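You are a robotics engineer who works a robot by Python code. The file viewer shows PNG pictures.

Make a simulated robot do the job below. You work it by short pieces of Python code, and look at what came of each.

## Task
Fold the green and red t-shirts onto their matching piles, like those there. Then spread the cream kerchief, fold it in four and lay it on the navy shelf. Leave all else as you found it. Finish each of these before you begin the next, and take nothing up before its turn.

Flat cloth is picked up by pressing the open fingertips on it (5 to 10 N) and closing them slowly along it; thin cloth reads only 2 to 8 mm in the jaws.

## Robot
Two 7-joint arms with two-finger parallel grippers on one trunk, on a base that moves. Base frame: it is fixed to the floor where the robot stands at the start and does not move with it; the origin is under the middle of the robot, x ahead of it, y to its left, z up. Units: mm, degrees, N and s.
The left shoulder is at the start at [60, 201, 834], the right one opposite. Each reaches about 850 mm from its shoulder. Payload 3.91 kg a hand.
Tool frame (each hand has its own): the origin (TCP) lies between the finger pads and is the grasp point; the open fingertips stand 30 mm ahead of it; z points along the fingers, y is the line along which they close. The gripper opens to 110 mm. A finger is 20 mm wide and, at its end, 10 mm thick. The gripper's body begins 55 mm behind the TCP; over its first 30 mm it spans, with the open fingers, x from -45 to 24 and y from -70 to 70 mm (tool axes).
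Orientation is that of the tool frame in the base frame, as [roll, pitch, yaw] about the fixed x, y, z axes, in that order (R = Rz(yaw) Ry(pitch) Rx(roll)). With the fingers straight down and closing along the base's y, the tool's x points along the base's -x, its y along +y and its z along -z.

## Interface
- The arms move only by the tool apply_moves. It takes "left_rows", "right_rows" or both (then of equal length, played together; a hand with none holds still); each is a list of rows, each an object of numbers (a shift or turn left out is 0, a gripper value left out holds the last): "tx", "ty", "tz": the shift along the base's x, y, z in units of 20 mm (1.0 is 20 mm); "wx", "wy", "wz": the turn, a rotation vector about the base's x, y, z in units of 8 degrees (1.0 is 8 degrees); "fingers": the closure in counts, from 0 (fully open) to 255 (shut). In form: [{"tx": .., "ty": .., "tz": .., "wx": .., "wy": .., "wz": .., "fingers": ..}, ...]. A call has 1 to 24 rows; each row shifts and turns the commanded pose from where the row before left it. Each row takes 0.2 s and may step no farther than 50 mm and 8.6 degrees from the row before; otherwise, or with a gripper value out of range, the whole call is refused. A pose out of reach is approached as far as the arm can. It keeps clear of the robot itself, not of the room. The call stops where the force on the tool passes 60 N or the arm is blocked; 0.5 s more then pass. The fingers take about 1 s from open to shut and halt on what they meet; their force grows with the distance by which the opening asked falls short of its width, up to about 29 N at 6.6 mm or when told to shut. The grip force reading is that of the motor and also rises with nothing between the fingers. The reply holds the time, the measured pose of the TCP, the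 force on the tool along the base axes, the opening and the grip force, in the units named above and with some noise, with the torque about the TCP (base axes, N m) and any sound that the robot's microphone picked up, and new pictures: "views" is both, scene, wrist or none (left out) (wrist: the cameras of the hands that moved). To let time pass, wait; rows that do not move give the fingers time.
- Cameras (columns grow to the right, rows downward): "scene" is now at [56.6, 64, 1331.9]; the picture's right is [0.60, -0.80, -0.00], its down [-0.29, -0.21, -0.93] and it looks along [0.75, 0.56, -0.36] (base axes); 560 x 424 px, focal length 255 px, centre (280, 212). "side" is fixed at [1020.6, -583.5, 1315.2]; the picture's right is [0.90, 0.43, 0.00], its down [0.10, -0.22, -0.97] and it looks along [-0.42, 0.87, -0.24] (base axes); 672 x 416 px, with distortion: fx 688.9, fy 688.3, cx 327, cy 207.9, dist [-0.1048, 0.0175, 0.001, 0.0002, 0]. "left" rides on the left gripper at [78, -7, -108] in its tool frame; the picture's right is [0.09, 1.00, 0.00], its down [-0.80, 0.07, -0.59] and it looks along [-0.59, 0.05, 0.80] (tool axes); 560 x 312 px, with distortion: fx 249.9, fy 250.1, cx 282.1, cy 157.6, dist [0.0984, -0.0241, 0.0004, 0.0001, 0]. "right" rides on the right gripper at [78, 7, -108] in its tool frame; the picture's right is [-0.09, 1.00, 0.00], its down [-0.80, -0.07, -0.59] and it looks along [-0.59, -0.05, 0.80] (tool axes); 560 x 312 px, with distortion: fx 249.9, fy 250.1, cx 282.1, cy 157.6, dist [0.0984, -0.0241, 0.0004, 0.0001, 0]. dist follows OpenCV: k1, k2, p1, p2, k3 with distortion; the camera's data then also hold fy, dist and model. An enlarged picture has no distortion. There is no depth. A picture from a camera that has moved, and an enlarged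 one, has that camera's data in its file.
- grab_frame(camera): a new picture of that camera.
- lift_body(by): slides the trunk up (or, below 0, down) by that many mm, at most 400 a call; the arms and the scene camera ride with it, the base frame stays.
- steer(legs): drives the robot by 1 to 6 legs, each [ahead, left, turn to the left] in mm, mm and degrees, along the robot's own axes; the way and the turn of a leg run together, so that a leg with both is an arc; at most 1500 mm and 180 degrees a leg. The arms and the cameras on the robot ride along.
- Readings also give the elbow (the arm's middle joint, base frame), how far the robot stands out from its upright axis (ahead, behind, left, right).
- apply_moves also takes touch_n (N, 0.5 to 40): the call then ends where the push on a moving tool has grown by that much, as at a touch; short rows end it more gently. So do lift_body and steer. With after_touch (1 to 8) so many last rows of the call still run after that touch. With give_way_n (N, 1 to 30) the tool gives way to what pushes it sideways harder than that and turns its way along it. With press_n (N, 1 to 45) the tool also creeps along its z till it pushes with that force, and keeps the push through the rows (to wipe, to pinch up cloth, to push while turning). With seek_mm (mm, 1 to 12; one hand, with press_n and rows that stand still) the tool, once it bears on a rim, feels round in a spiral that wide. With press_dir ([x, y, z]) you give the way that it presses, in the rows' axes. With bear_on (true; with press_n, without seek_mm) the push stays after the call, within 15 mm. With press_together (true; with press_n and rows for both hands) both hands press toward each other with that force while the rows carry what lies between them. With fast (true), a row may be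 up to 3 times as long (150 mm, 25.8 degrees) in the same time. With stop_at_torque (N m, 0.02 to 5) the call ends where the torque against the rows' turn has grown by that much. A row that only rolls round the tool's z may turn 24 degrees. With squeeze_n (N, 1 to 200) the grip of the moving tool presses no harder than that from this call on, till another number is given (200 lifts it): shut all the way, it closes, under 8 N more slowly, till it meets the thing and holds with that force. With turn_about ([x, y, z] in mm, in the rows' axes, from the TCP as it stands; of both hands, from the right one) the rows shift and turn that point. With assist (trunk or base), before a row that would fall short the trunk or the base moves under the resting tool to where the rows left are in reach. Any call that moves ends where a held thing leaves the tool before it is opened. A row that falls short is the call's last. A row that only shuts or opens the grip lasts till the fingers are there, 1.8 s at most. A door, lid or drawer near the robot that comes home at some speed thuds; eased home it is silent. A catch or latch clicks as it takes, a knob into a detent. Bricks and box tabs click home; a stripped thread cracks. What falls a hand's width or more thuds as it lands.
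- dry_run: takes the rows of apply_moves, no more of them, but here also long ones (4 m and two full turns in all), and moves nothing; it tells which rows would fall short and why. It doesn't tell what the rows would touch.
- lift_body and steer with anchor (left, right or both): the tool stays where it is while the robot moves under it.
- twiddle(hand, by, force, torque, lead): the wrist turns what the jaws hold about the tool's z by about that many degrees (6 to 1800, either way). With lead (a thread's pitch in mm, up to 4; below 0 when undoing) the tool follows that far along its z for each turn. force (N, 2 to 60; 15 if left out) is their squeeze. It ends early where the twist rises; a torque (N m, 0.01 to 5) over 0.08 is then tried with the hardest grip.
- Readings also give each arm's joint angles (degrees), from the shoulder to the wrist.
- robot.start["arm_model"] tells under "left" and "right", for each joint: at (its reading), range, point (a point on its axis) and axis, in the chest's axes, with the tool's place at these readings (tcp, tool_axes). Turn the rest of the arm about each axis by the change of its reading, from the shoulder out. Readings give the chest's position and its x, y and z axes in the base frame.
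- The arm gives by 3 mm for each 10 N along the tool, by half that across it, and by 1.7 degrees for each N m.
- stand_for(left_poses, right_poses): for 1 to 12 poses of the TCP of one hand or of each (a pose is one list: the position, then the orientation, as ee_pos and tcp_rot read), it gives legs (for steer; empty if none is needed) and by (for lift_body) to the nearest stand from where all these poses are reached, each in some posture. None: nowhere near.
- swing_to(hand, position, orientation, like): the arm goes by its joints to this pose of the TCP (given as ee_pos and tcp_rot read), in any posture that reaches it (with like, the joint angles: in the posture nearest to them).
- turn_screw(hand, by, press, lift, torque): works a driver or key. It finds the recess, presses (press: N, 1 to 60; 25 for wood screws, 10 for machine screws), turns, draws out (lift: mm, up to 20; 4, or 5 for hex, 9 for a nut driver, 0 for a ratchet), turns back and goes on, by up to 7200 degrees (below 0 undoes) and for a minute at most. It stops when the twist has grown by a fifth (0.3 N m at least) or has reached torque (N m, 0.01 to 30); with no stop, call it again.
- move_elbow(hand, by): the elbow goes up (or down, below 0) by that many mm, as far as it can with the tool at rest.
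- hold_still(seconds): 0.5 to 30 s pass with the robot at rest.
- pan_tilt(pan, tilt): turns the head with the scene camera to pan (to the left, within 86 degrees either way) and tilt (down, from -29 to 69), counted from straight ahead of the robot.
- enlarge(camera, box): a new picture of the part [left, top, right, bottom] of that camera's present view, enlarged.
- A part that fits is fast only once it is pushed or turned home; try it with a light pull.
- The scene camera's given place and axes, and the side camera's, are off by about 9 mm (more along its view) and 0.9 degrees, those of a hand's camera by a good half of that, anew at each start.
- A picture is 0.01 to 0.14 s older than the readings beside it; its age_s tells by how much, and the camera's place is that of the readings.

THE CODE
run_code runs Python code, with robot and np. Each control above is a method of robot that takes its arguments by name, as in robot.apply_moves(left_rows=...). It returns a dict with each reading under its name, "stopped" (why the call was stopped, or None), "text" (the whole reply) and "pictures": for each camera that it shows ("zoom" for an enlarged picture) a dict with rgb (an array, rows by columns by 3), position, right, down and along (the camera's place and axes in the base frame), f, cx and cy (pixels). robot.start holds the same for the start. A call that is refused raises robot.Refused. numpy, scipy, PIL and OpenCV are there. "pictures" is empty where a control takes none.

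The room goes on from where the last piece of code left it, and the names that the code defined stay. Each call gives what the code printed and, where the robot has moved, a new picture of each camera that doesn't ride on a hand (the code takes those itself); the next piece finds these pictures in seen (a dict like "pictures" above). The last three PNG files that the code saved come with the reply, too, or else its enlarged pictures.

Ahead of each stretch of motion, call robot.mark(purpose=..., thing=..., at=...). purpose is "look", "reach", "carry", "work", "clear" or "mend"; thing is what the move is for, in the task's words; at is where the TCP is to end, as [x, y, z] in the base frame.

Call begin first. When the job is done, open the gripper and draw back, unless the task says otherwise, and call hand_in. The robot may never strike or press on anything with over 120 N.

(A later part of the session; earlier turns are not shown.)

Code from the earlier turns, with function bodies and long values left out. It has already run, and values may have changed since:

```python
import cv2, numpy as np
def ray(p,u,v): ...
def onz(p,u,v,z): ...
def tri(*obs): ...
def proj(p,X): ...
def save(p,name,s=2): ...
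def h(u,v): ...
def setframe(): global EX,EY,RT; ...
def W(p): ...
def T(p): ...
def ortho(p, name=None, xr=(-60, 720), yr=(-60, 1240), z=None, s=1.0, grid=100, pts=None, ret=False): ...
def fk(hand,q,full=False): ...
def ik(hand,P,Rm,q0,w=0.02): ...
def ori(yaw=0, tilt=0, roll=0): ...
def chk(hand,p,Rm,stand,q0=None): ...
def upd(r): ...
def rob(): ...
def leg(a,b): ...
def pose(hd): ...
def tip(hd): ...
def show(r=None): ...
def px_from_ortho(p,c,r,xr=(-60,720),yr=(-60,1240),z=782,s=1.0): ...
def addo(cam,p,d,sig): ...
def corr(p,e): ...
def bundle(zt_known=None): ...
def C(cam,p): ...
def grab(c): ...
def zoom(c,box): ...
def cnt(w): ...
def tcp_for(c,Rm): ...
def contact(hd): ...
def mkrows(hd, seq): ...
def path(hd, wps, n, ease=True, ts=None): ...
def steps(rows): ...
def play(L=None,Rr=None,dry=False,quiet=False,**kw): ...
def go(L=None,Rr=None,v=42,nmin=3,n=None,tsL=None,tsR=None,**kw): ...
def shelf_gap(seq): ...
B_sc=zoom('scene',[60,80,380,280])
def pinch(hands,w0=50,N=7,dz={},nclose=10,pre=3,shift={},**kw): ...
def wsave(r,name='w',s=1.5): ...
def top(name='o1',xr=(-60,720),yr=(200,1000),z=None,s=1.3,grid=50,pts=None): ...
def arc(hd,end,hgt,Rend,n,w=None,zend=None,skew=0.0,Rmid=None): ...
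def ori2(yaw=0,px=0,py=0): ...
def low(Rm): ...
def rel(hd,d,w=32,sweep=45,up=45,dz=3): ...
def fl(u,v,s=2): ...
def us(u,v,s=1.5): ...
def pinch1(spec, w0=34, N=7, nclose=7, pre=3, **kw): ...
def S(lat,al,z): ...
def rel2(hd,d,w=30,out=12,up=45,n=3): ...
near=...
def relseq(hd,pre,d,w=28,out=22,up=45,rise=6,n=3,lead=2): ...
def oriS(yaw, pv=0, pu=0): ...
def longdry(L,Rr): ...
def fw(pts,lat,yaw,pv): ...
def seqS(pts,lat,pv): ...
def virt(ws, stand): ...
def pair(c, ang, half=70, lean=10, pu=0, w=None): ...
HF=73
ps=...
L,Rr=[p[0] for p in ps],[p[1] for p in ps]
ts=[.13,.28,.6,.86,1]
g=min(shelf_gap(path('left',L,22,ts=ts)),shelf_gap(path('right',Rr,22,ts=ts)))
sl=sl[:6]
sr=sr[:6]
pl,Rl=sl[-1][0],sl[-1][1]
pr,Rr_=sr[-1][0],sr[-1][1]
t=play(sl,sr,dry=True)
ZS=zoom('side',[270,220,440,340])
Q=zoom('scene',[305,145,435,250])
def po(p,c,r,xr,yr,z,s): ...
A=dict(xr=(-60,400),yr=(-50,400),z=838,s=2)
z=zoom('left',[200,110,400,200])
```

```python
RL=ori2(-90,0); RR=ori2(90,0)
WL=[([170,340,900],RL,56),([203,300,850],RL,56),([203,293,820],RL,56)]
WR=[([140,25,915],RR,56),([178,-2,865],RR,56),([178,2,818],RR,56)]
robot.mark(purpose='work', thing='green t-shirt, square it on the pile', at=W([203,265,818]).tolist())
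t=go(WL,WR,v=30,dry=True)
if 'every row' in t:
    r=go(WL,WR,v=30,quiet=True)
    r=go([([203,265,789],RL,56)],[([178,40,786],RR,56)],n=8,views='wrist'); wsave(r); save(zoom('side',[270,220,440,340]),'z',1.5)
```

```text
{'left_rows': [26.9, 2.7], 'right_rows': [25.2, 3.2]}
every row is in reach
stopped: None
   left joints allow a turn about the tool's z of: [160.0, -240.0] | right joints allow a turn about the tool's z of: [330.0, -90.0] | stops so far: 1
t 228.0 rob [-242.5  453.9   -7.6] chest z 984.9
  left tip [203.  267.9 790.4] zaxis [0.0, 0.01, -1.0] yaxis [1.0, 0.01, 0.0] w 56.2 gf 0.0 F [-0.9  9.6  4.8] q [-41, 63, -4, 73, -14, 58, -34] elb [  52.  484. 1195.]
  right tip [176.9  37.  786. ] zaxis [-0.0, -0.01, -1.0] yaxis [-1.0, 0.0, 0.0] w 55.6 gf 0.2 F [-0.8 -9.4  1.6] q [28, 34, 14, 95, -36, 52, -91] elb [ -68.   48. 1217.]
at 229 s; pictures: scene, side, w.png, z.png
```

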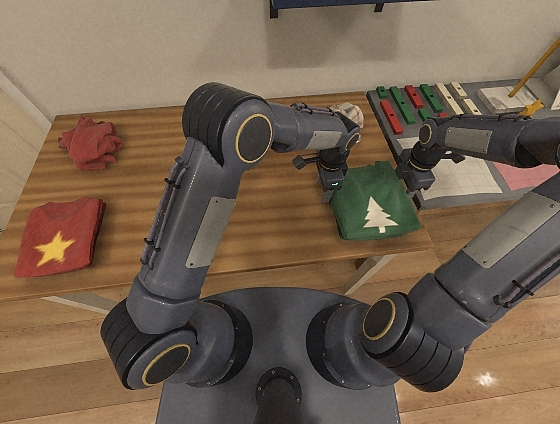

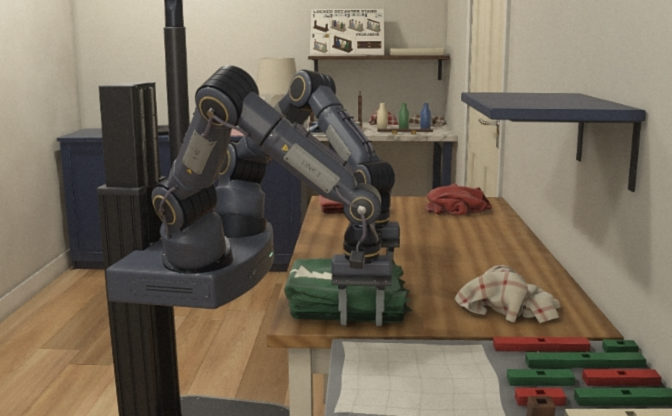

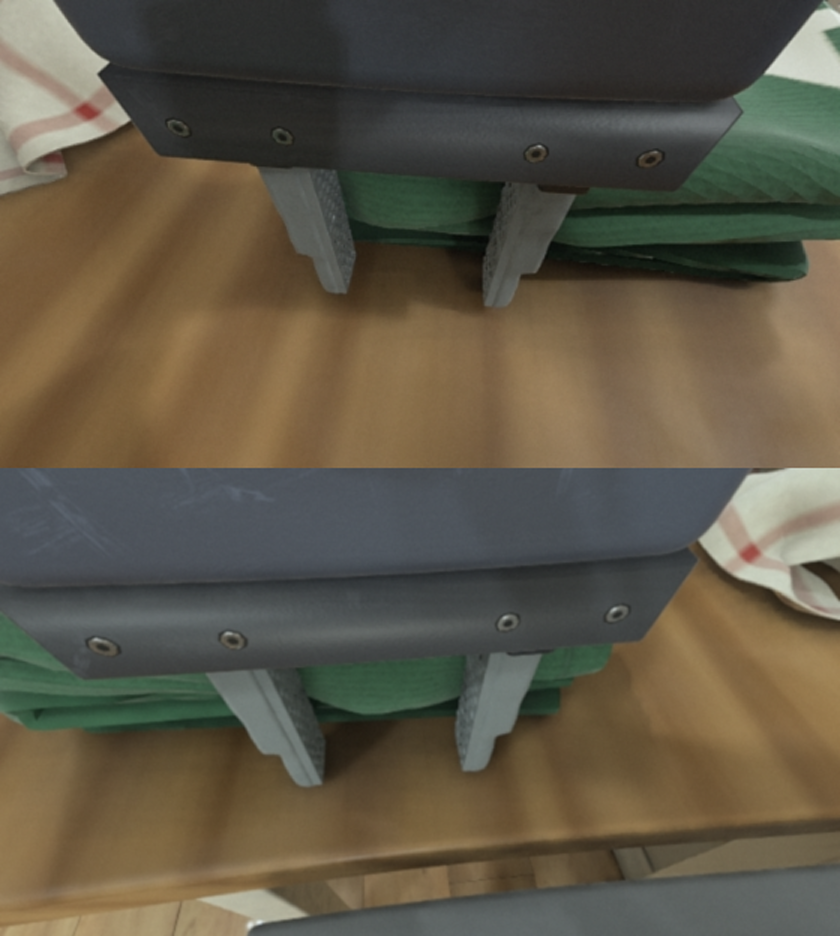

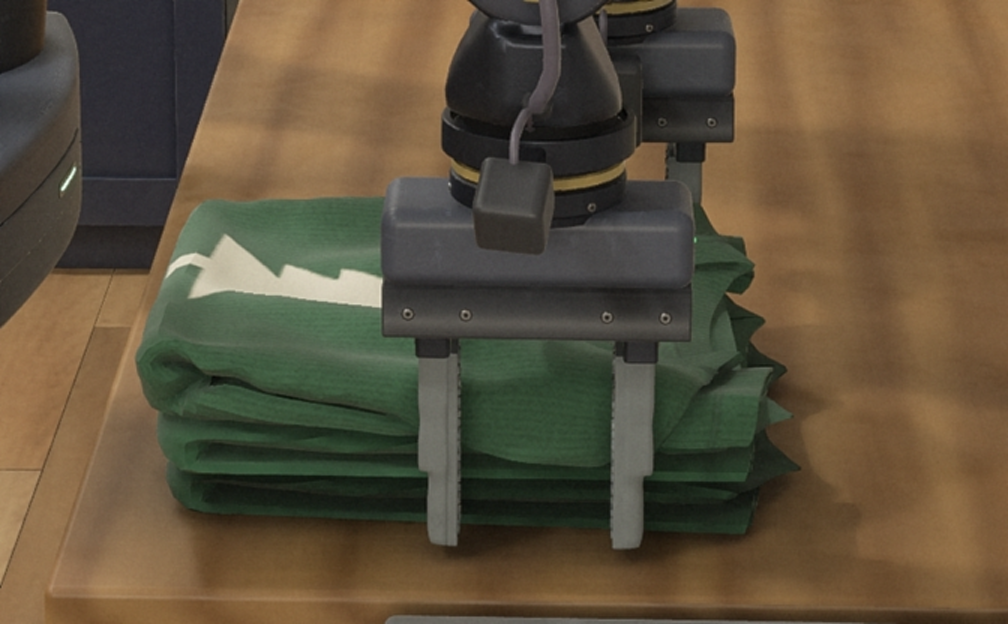

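```python
robot.mark(purpose='clear', thing='green pile', at=W([190,480,960]).tolist())
WL=[([203,290,792],RL,None),([200,320,850],RL,None),([170,500,930],RL,None)]
WR=[([177,12,790],RR,None),([170,-5,850],RR,None),([110,10,930],RR,None)]
ts=[.22,.5,1]
r=go(WL,WR,n=12,tsL=ts,tsR=ts,views='wrist'); wsave(r); ZS=zoom('side',[270,220,440,340]); save(ZS,'z',1.5); Q=top(xr=(-60,400),yr=(-50,400),z=834,s=2)
```

```text
stopped: None
   left joints allow a turn about the tool's z of: [130.0, -300.0] | right joints allow a turn about the tool's z of: [280.0, -70.0] | stops so far: 1
t 231.5 rob [-242.4  453.8   -7.6] chest z 984.8
  left tip [170.  497.  929.4] zaxis [-0.0, -0.01, -1.0] yaxis [1.0, -0.01, -0.0] w 56.4 gf 0.1 F [-0.3 -0.4 -0.1] q [-30, 21, -6, 105, -18, 64, -50] elb [ -43.  685. 1302.]
  right tip [111.2  13.4 929.5] zaxis [-0.0, 0.0, -1.0] yaxis [-1.0, -0.0, 0.0] w 55.6 gf 0.0 F [-0.1 -0.2  0.2] q [34, 13, 19, 96, -25, 68, -106] elb [-170.   90. 1281.]
at 232 s; pictures: scene, side, w.png, z.png, o1.png
```

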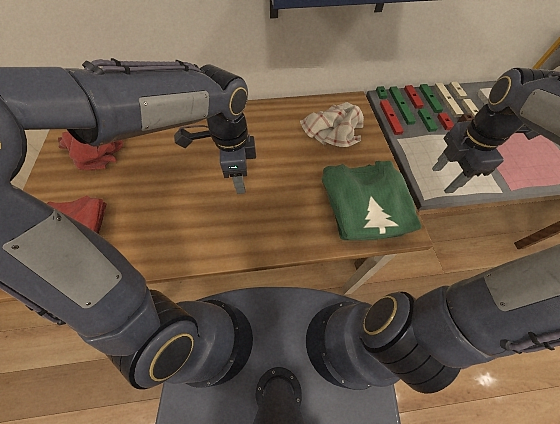

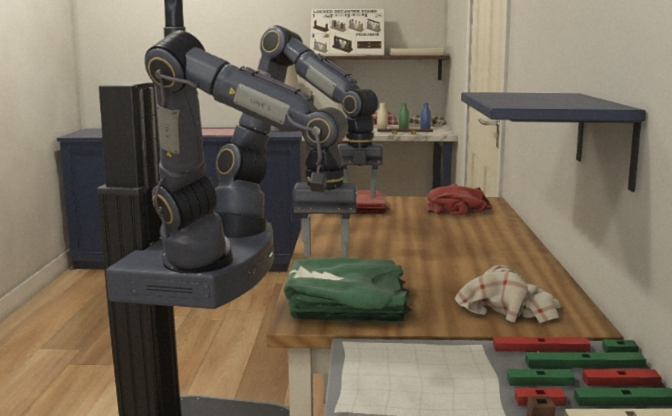

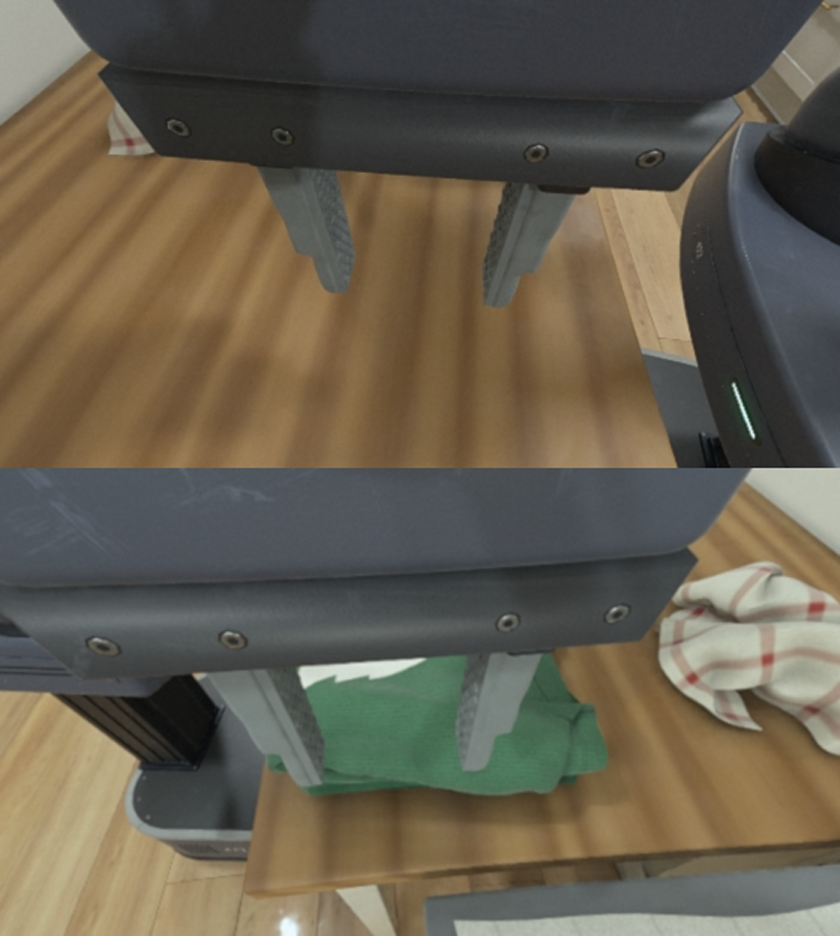

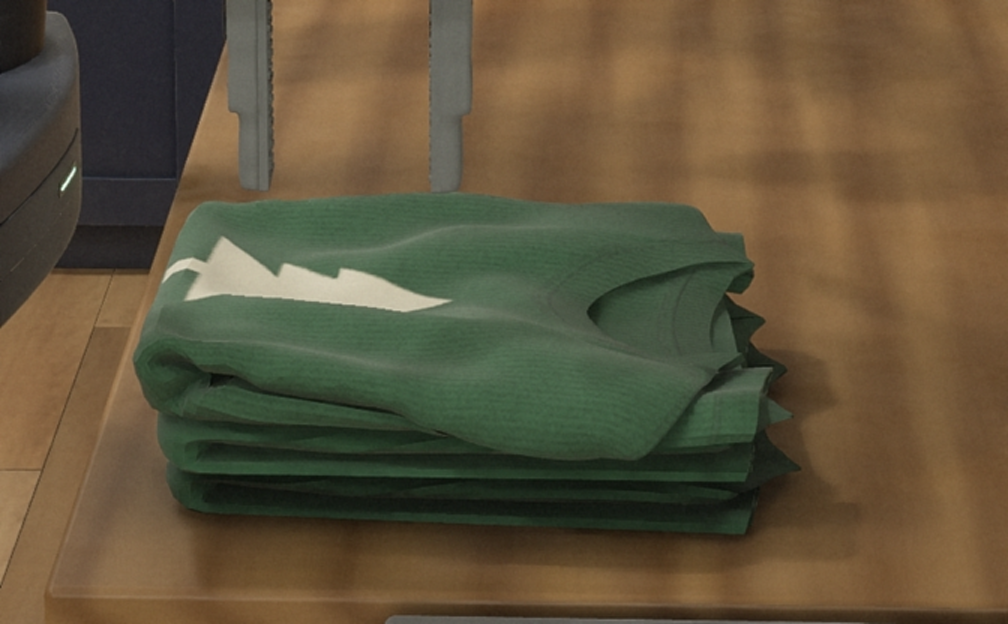

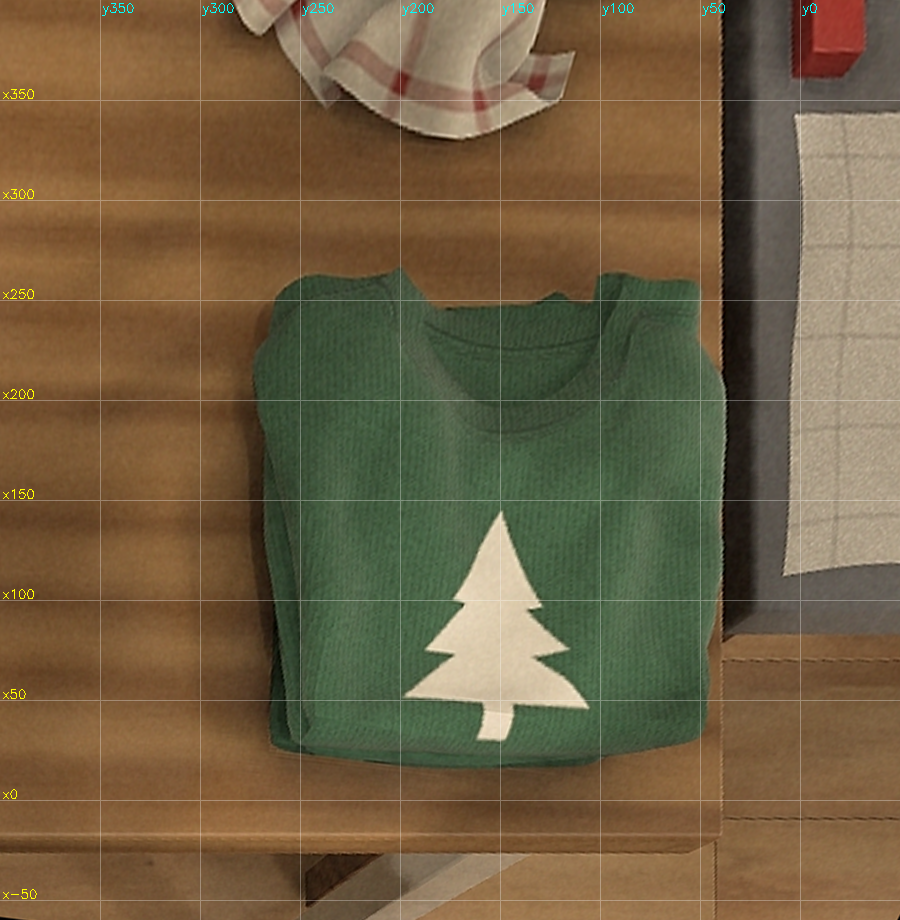

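```python
robot.mark(purpose='reach', thing='red t-shirt', at=W([420,960,930]).tolist())
r=upd(robot.steer(legs=[leg(rob(),[-215,660,0])])); show(r)
ZS=zoom('side',[415,172,505,228]); save(ZS,'z',1.5)
Q=top(xr=(330,700),yr=(850,1200),z=810,s=2.4,grid=50)
```

```text
stopped: None
   stops so far: 1
t 233.3 rob [-209.9  669.1   -0.6] chest z 984.8
  left tip [189.8 764.3 929.6] zaxis [0.0, -0.01, -1.0] yaxis [0.99, 0.12, 0.0] w 56.4 gf 0.1 F [-0.3 -0.4  0.3] q [-30, 21, -6, 105, -18, 64, -49] elb [ -46.  924. 1302.]
  right tip [195.  277.3 929.6] zaxis [-0.0, 0.0, -1.0] yaxis [-0.99, -0.14, 0.0] w 55.6 gf 0.0 F [-0.4 -0.5 -0.4] q [34, 13, 19, 96, -25, 68, -106] elb [ -93.  317. 1281.]
at 233 s; pictures: scene, side, z.png, o1.png
```

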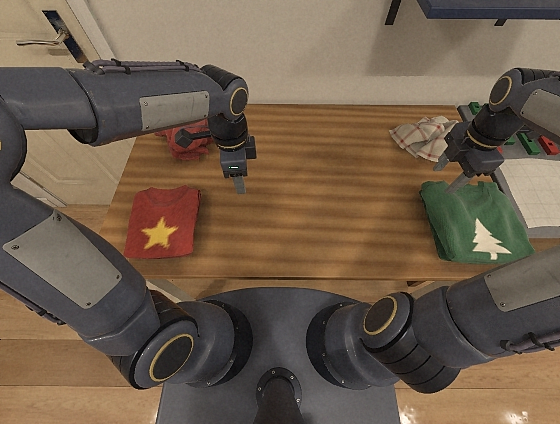

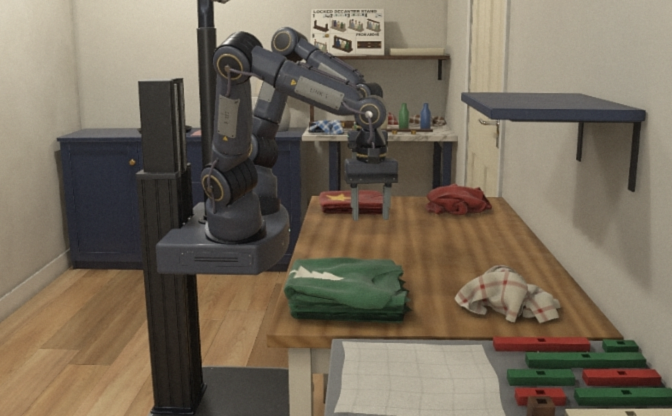

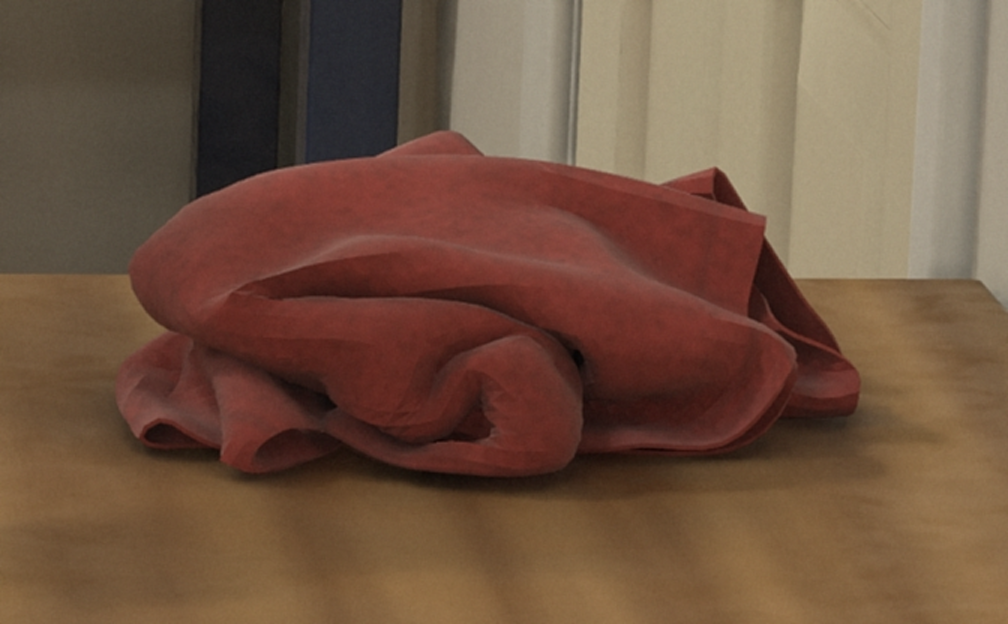

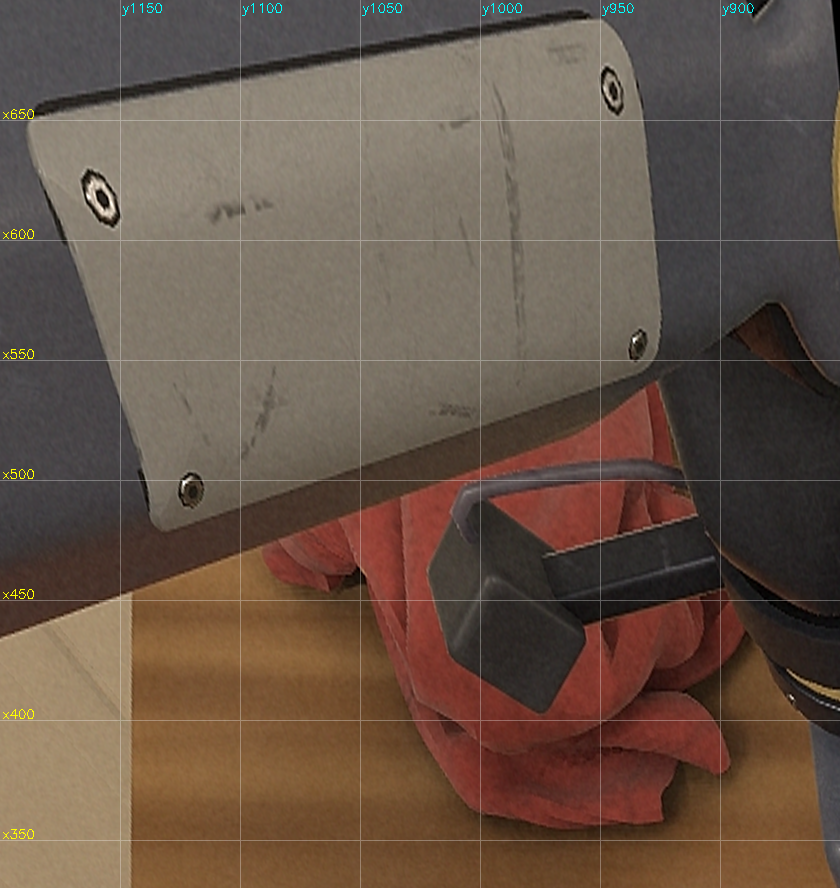

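```python
WL=[([300,880,965],ori2(-40,0),50),([450,985,945],ori2(0,8),50)]
WR=[([200,380,945],ori2(60,0),50),([215,480,945],ori2(20,0),50)]
t=go(WL,WR,dry=True)
if 'every row' in t:
    r=go(WL,WR,views='wrist'); PL=C('left',r['pictures']['left']); wsave(r,s=2)
    ZL=zoom('left',[140,40,420,200]); save(ZL['rgb'][::-1,::-1],'z2',2)
ortho(B_sc,'o1',xr=(330,700),yr=(850,1200),z=820,s=2.4,grid=50)
```

```text
{'left_rows': [32.9, 8.0], 'right_rows': [19.6, 7.5]}
every row is in reach
stopped: None
   left joints allow a turn about the tool's z of: [170.0, -190.0] | right joints allow a turn about the tool's z of: [170.0, -210.0] | stops so far: 1
t 237.1 rob [-209.9  669.1   -0.6] chest z 984.8
  left tip [450.5 985.3 945.3] zaxis [0.14, 0.0, -0.99] yaxis [0.0, 1.0, 0.0] w 50.2 gf 0.0 F [-0.2 -0.  -0.3] q [-3, 50, -22, 40, -2, 80, -10] elb [ 109.  930. 1193.]
  right tip [215.3 481.3 945.2] zaxis [-0.0, -0.0, -1.0] yaxis [-0.35, 0.94, -0.0] w 49.7 gf 0.1 F [-0.2 -0.4  0. ] q [3, 18, 19, 100, -27, 71, 6] elb [ -51.  354. 1286.]
at 237 s; pictures: scene, side, w.png, z2.png, o1.png
```

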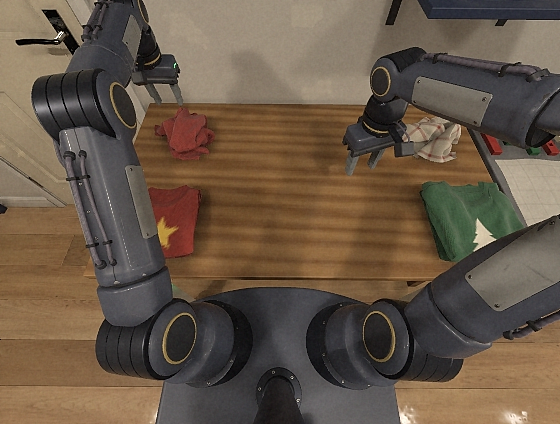

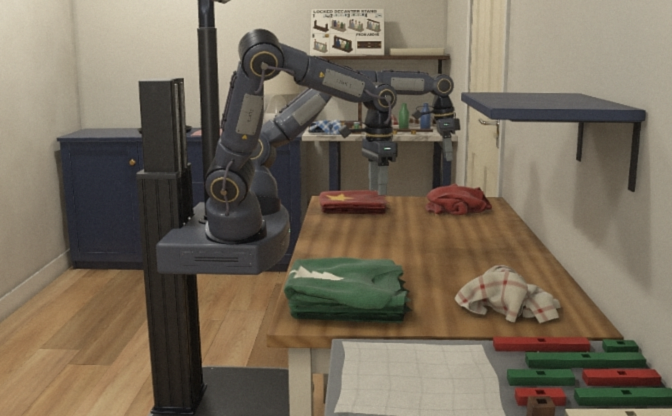

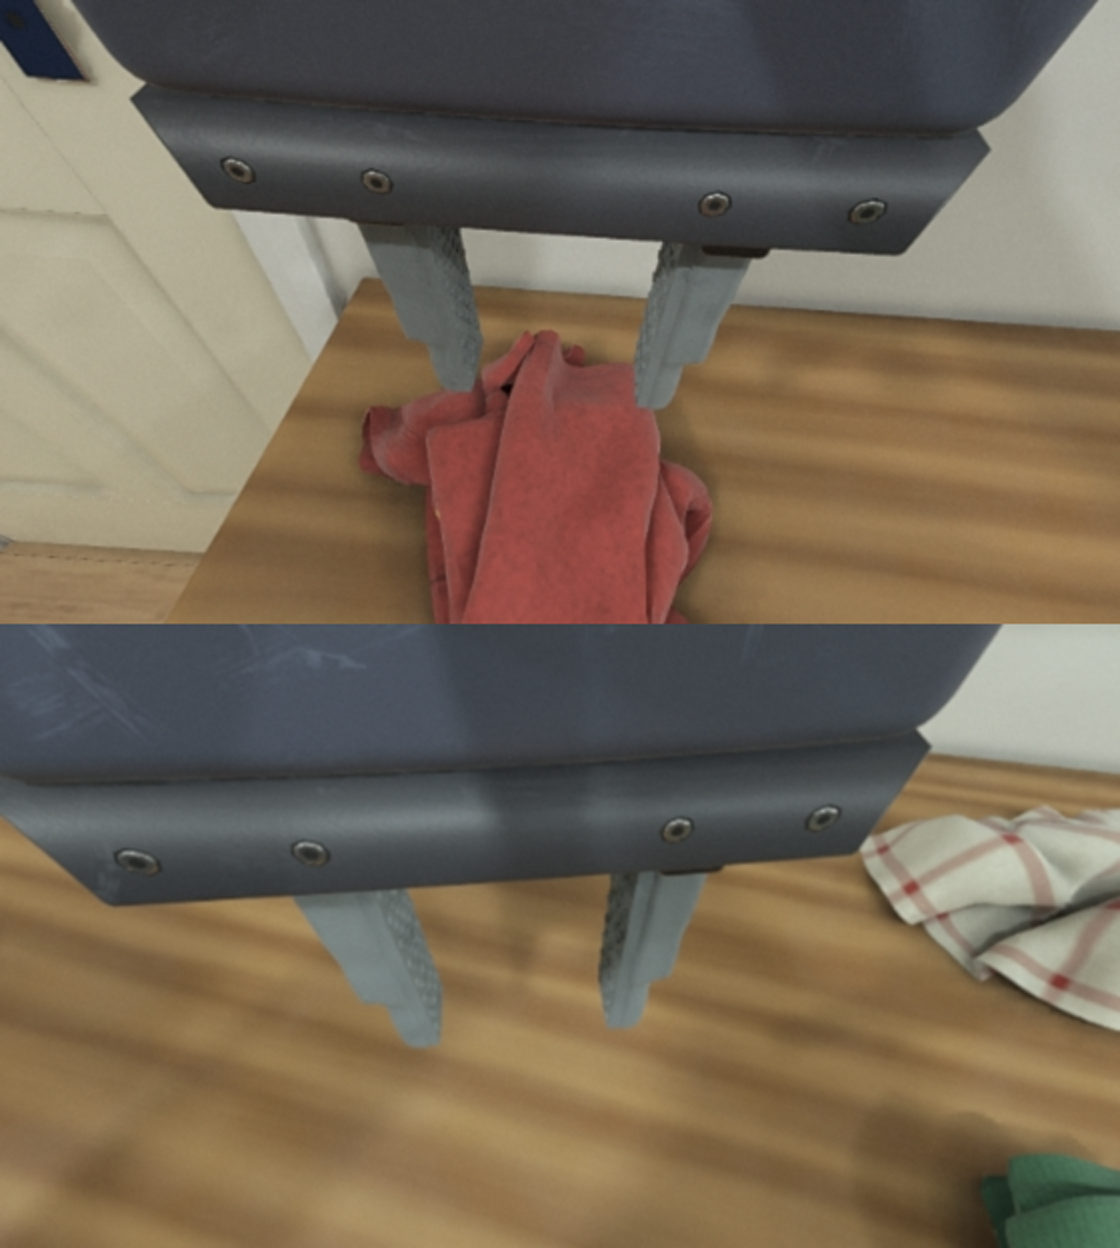

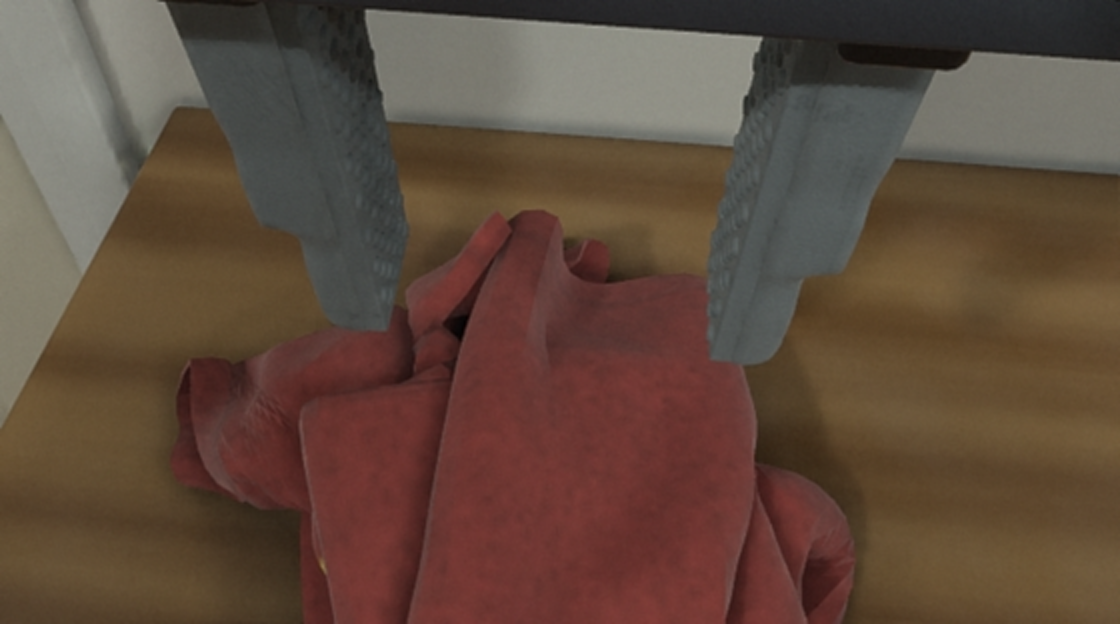

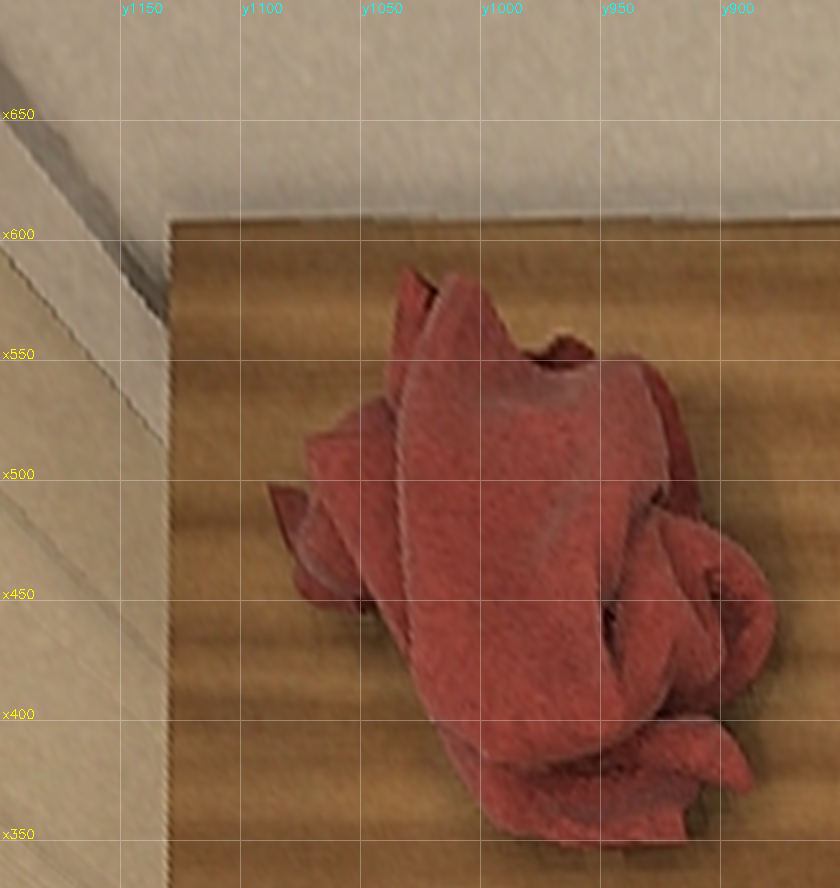

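```python
Q=zoom('scene',[145,98,225,168]); save(Q,'q',2)
ZS=zoom('side',[420,185,470,220]); save(ZS,'z',1.5)
Z2=zoom('left',[290,40,400,140]); save(Z2['rgb'][::-1,::-1],'z2',2)
```

```text
at 237 s; pictures: q.png, z.png, z2.png
```

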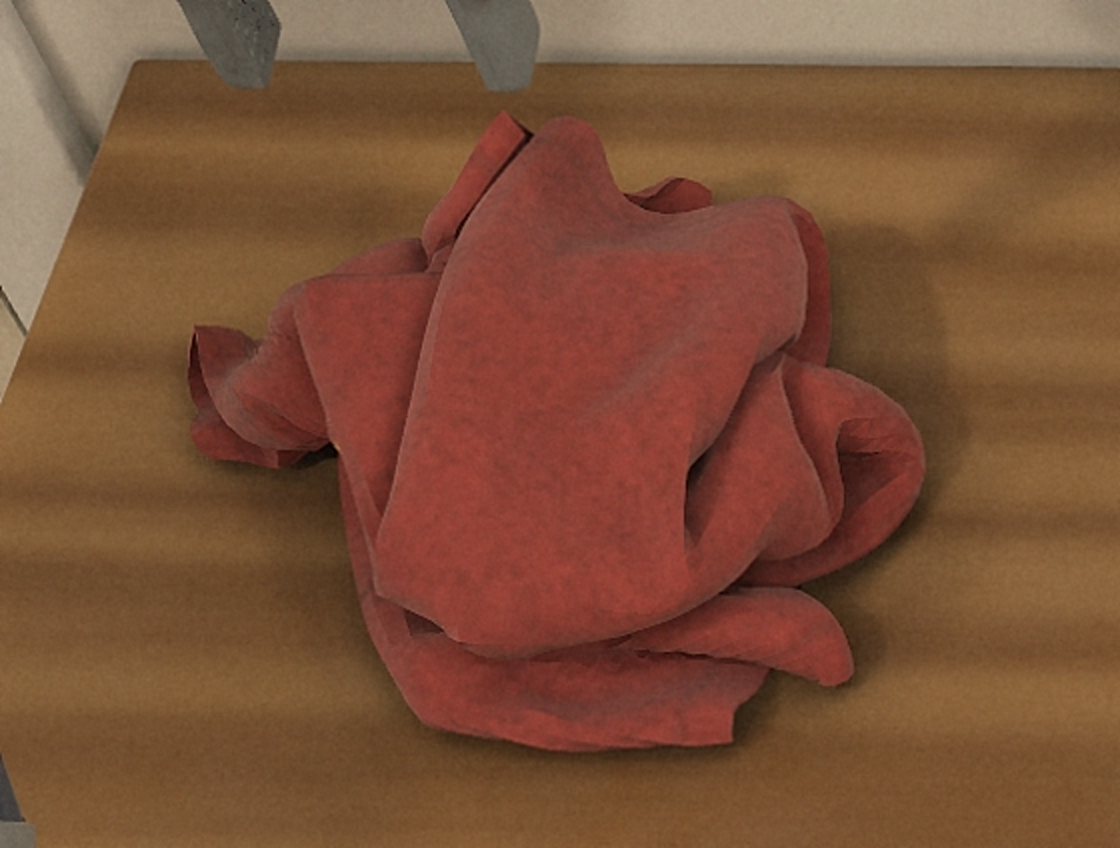

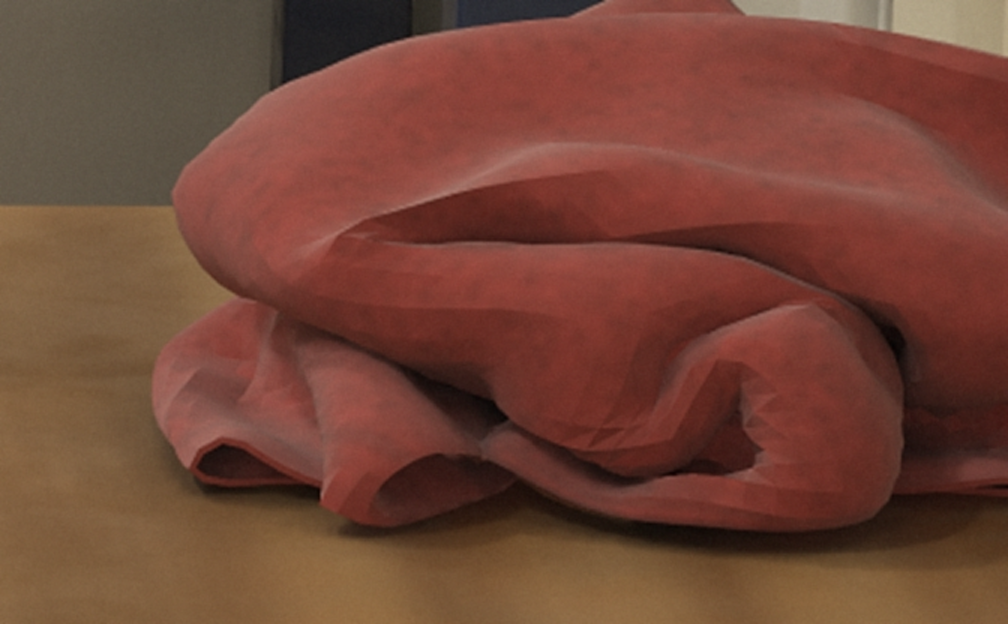

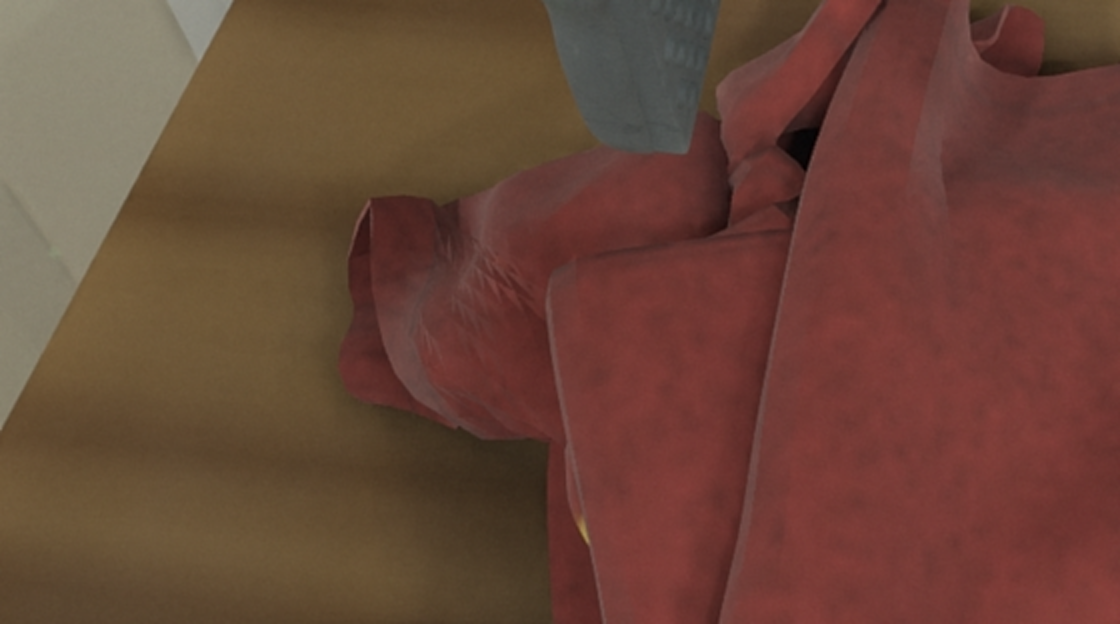

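```python
def fz(u,v,s=2): return (559-((u+.5)/s-.5), 311-((v+.5)/s-.5))
for n,obs in dict(neartip=[(Q,*us(733,738,2)),(ZS,*us(192,467))], nearlow=[(Q,*us(845,680,2)),(ZS,*us(335,505))], leftc=[(Q,*us(196,327,2)),(Z2,*fz(372,198))], leftlow=[(Q,*us(198,452,2)),(Z2,*fz(343,385))], flap=[(Q,*us(300,283,2)),(Z2,*fz(552,275))], hemridge=[(Q,*us(505,113,2)),(ZL,*fz(499,213))]).items():
    X,e=tri(*obs); print(n,T(X),e)
for uv in [(570,750),(430,722),(770,668),(700,662)]: print(uv,T(onz(Q,*us(*uv,2),786)))
ortho(Q,'o1',xr=(330,700),yr=(850,1200),z=790,s=2.4,grid=25)
```

```text
neartip [384.9 935.7 781.2] [0.3, 0.3]
nearlow [407.  908.7 780.9] [0.9, 0.9]
leftc [ 529.9 1112.5  790.2] [0.2, 0.2]
leftlow [ 496.  1110.3  774.7] [0.3, 0.3]
flap [ 483.8 1050.9  846.6] [1.4, 1.4]
hemridge [ 559.2 1010.9  841.9] [0.3, 0.3]
(570, 750) [375.7 976.5 786. ]
(430, 722) [ 385.1 1015.8  786. ]
(770, 668) [405.2 927.5 786. ]
(700, 662) [407.1 946.9 786. ]
at 237 s; pictures: o1.png
```

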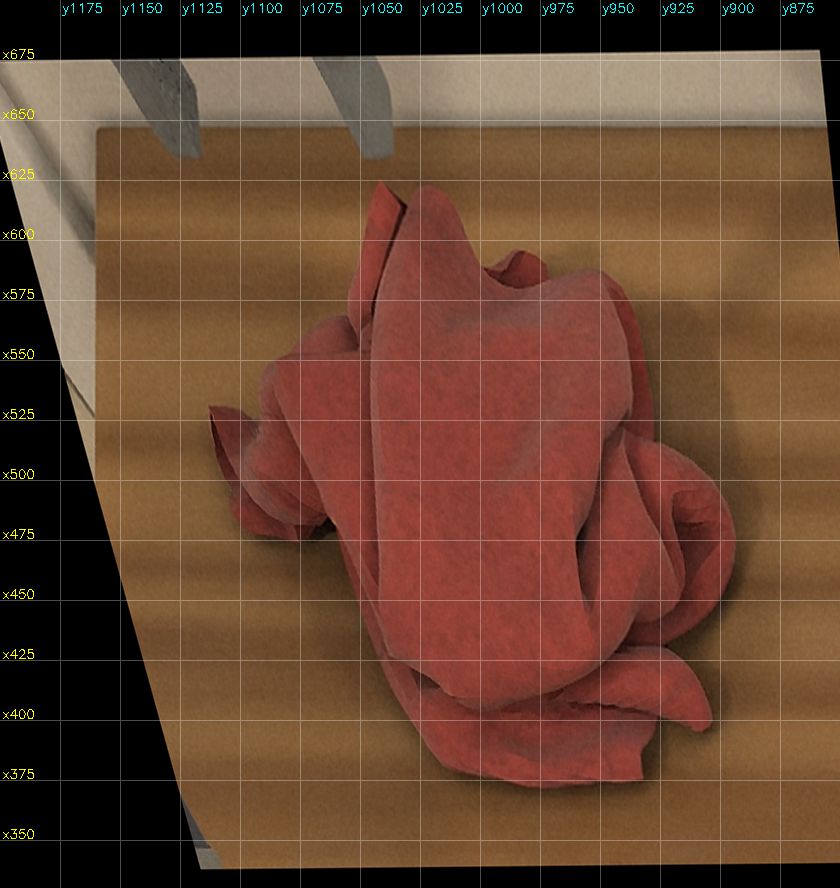

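```python
robot.mark(purpose='reach', thing='red t-shirt, both cuffs', at=W([505,1101,830]).tolist())
r=upd(robot.steer(legs=[leg(rob(),[-213,758,0])])); show(r)
RL=ori2(0,18); RR=ori2(90,0,25)
WL=[([500,1098,890],RL,38),([512,1101,835],RL,38)]
WR=[([310,780,920],ori2(65,0,15),30),([386,935,855],RR,30),([389,949,815],RR,30)]
t=go(WL,WR,v=34,dry=True)
if 'every row' in t:
    r=go(WL,WR,v=34,views='wrist'); wsave(r)
    PL,PR=C('left',r['pictures']['left']),C('right',r['pictures']['right'])
    near('left',PL,'o2',z=792); near('right',PR,'o3',z=786)
```

```text
stopped: None
   stops so far: 1
t 238.6 rob [-216.5  757.3    0.1] chest z 984.8
  left tip [ 442.7 1082.8  944.9] zaxis [0.14, 0.0, -0.99] yaxis [-0.01, 1.0, 0.0] w 50.2 gf 0.0 F [-0.2 -0.1 -0.1] q [-3, 50, -22, 40, -2, 80, -10] elb [ 101. 1023. 1193.]
  right tip [213.6 576.  945.4] zaxis [-0.0, -0.0, -1.0] yaxis [-0.36, 0.93, -0.0] w 49.7 gf 0.1 F [-0.4 -0.4  0.1] q [3, 18, 19, 100, -27, 71, 6] elb [ -51.  445. 1286.]
{'left_rows': [8.1, 1.1], 'right_rows': [33.2, 5.3]}
every row is in reach
stopped: None
   left joints allow a turn about the tool's z of: [170.0, -200.0] | right joints allow a turn about the tool's z of: [240.0, -120.0] | stops so far: 1
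t 243.6 rob [-216.5  757.1    0.1] chest z 984.8
  left tip [ 512.3 1101.   834.8] zaxis [0.31, -0.0, -0.95] yaxis [-0.0, 1.0, -0.0] w 38.2 gf 0.0 F [0.2 0.1 0. ] q [4, 62, -19, 38, 1, 60, -14] elb [ 138. 1037. 1129.]
  right tip [389.2 948.2 814.8] zaxis [-0.0, 0.42, -0.91] yaxis [-1.0, 0.0, 0.0] w 29.6 gf 0.0 F [-0.2  1.2  0.9] q [-18, 80, 33, 37, -31, 66, -52] elb [ 161.  638. 1075.]
at 244 s; pictures: scene, side, w.png, o2.png, o3.png
```

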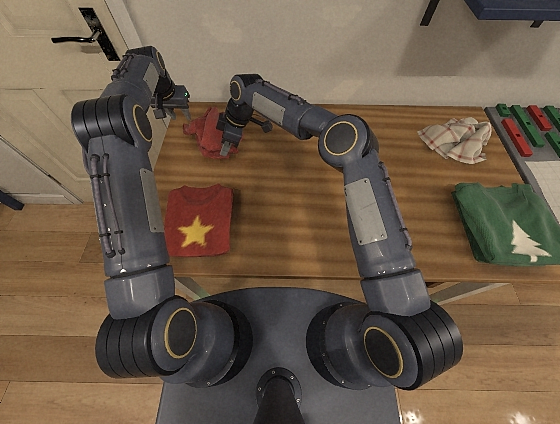

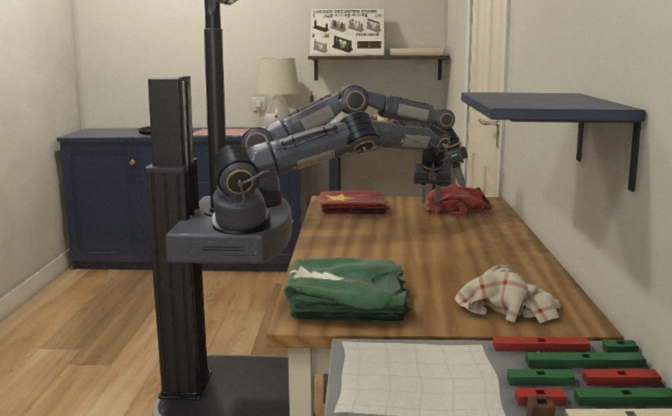

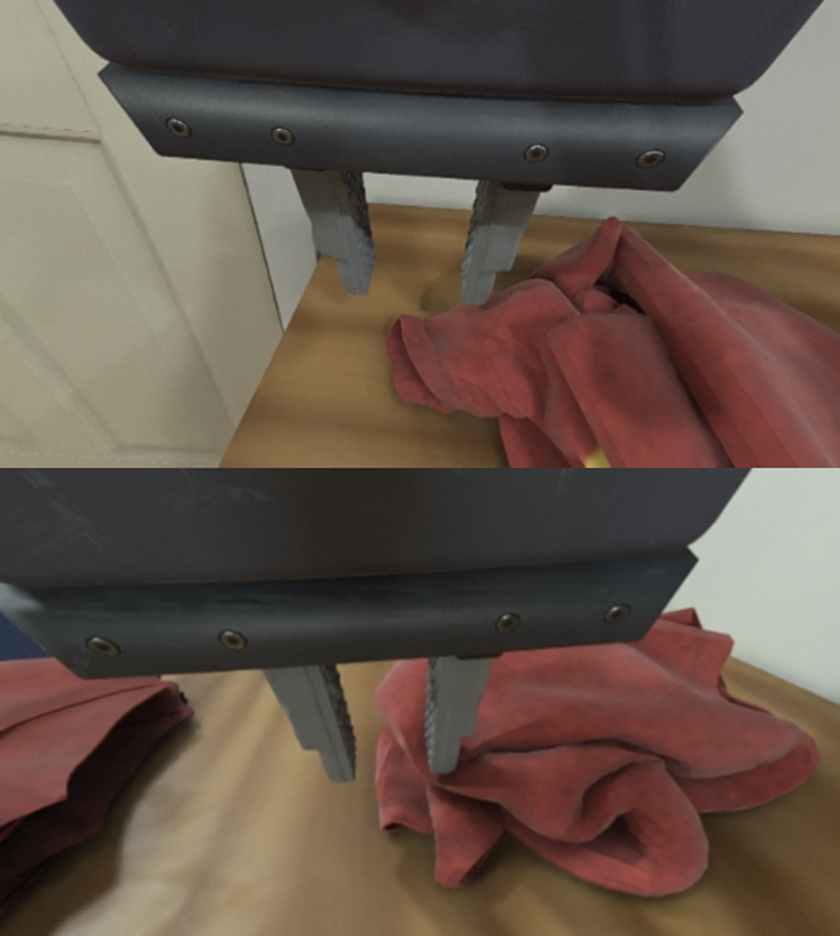

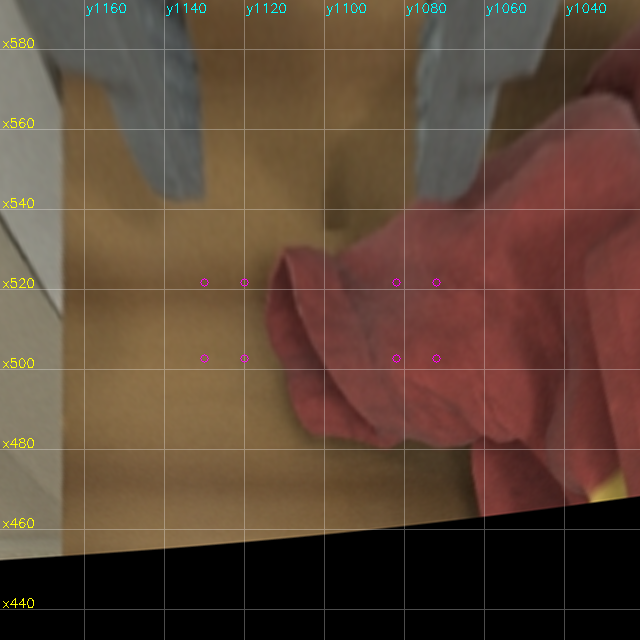

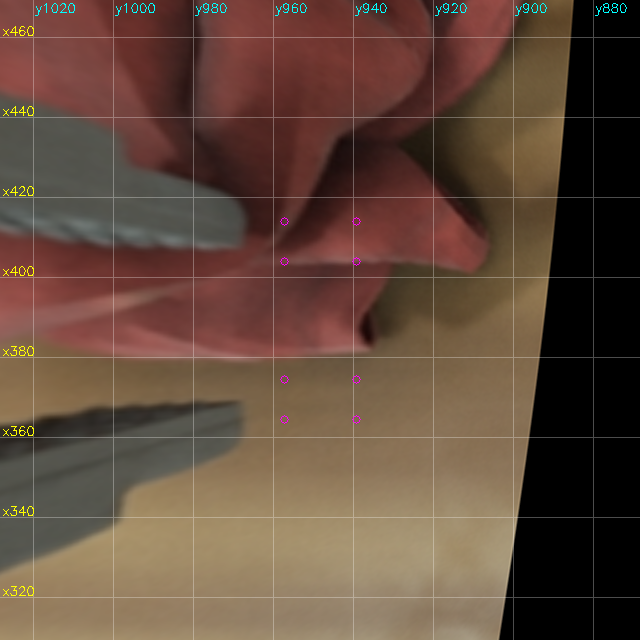

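```python
r=go([([516,1097,800],RL,38)],[([391,951,797],RR,30)],n=4,quiet=True)
r=pinch1({'left':((0,0,-10),(0,-14)),'right':((0,0,-8),(9,0))},w0=dict(left=38,right=30),N=6,pre=2); wsave(r)
```

```text
stopped: None
   left joints allow a turn about the tool's z of: [170.0, -200.0] | right joints allow a turn about the tool's z of: [240.0, -120.0] | stops so far: 1
t 247.8 rob [-216.6  757.2    0.1] chest z 985.1
  left tip [ 516.5 1084.4  787.8] zaxis [0.31, -0.0, -0.95] yaxis [0.0, 1.0, 0.0] w 5.5 gf 6.5 F [-0.4  1.8  6. ] q [4, 66, -18, 39, 1, 54, -12] elb [ 149. 1029. 1109.]
  right tip [399.8 950.3 788.8] zaxis [0.0, 0.43, -0.9] yaxis [-1.0, 0.0, -0.0] w 1.8 gf 16.5 F [-1.9  0.9  5.4] q [-18, 85, 35, 32, -33, 65, -54] elb [ 165.  645. 1049.]
at 248 s; pictures: scene, side, w.png
```

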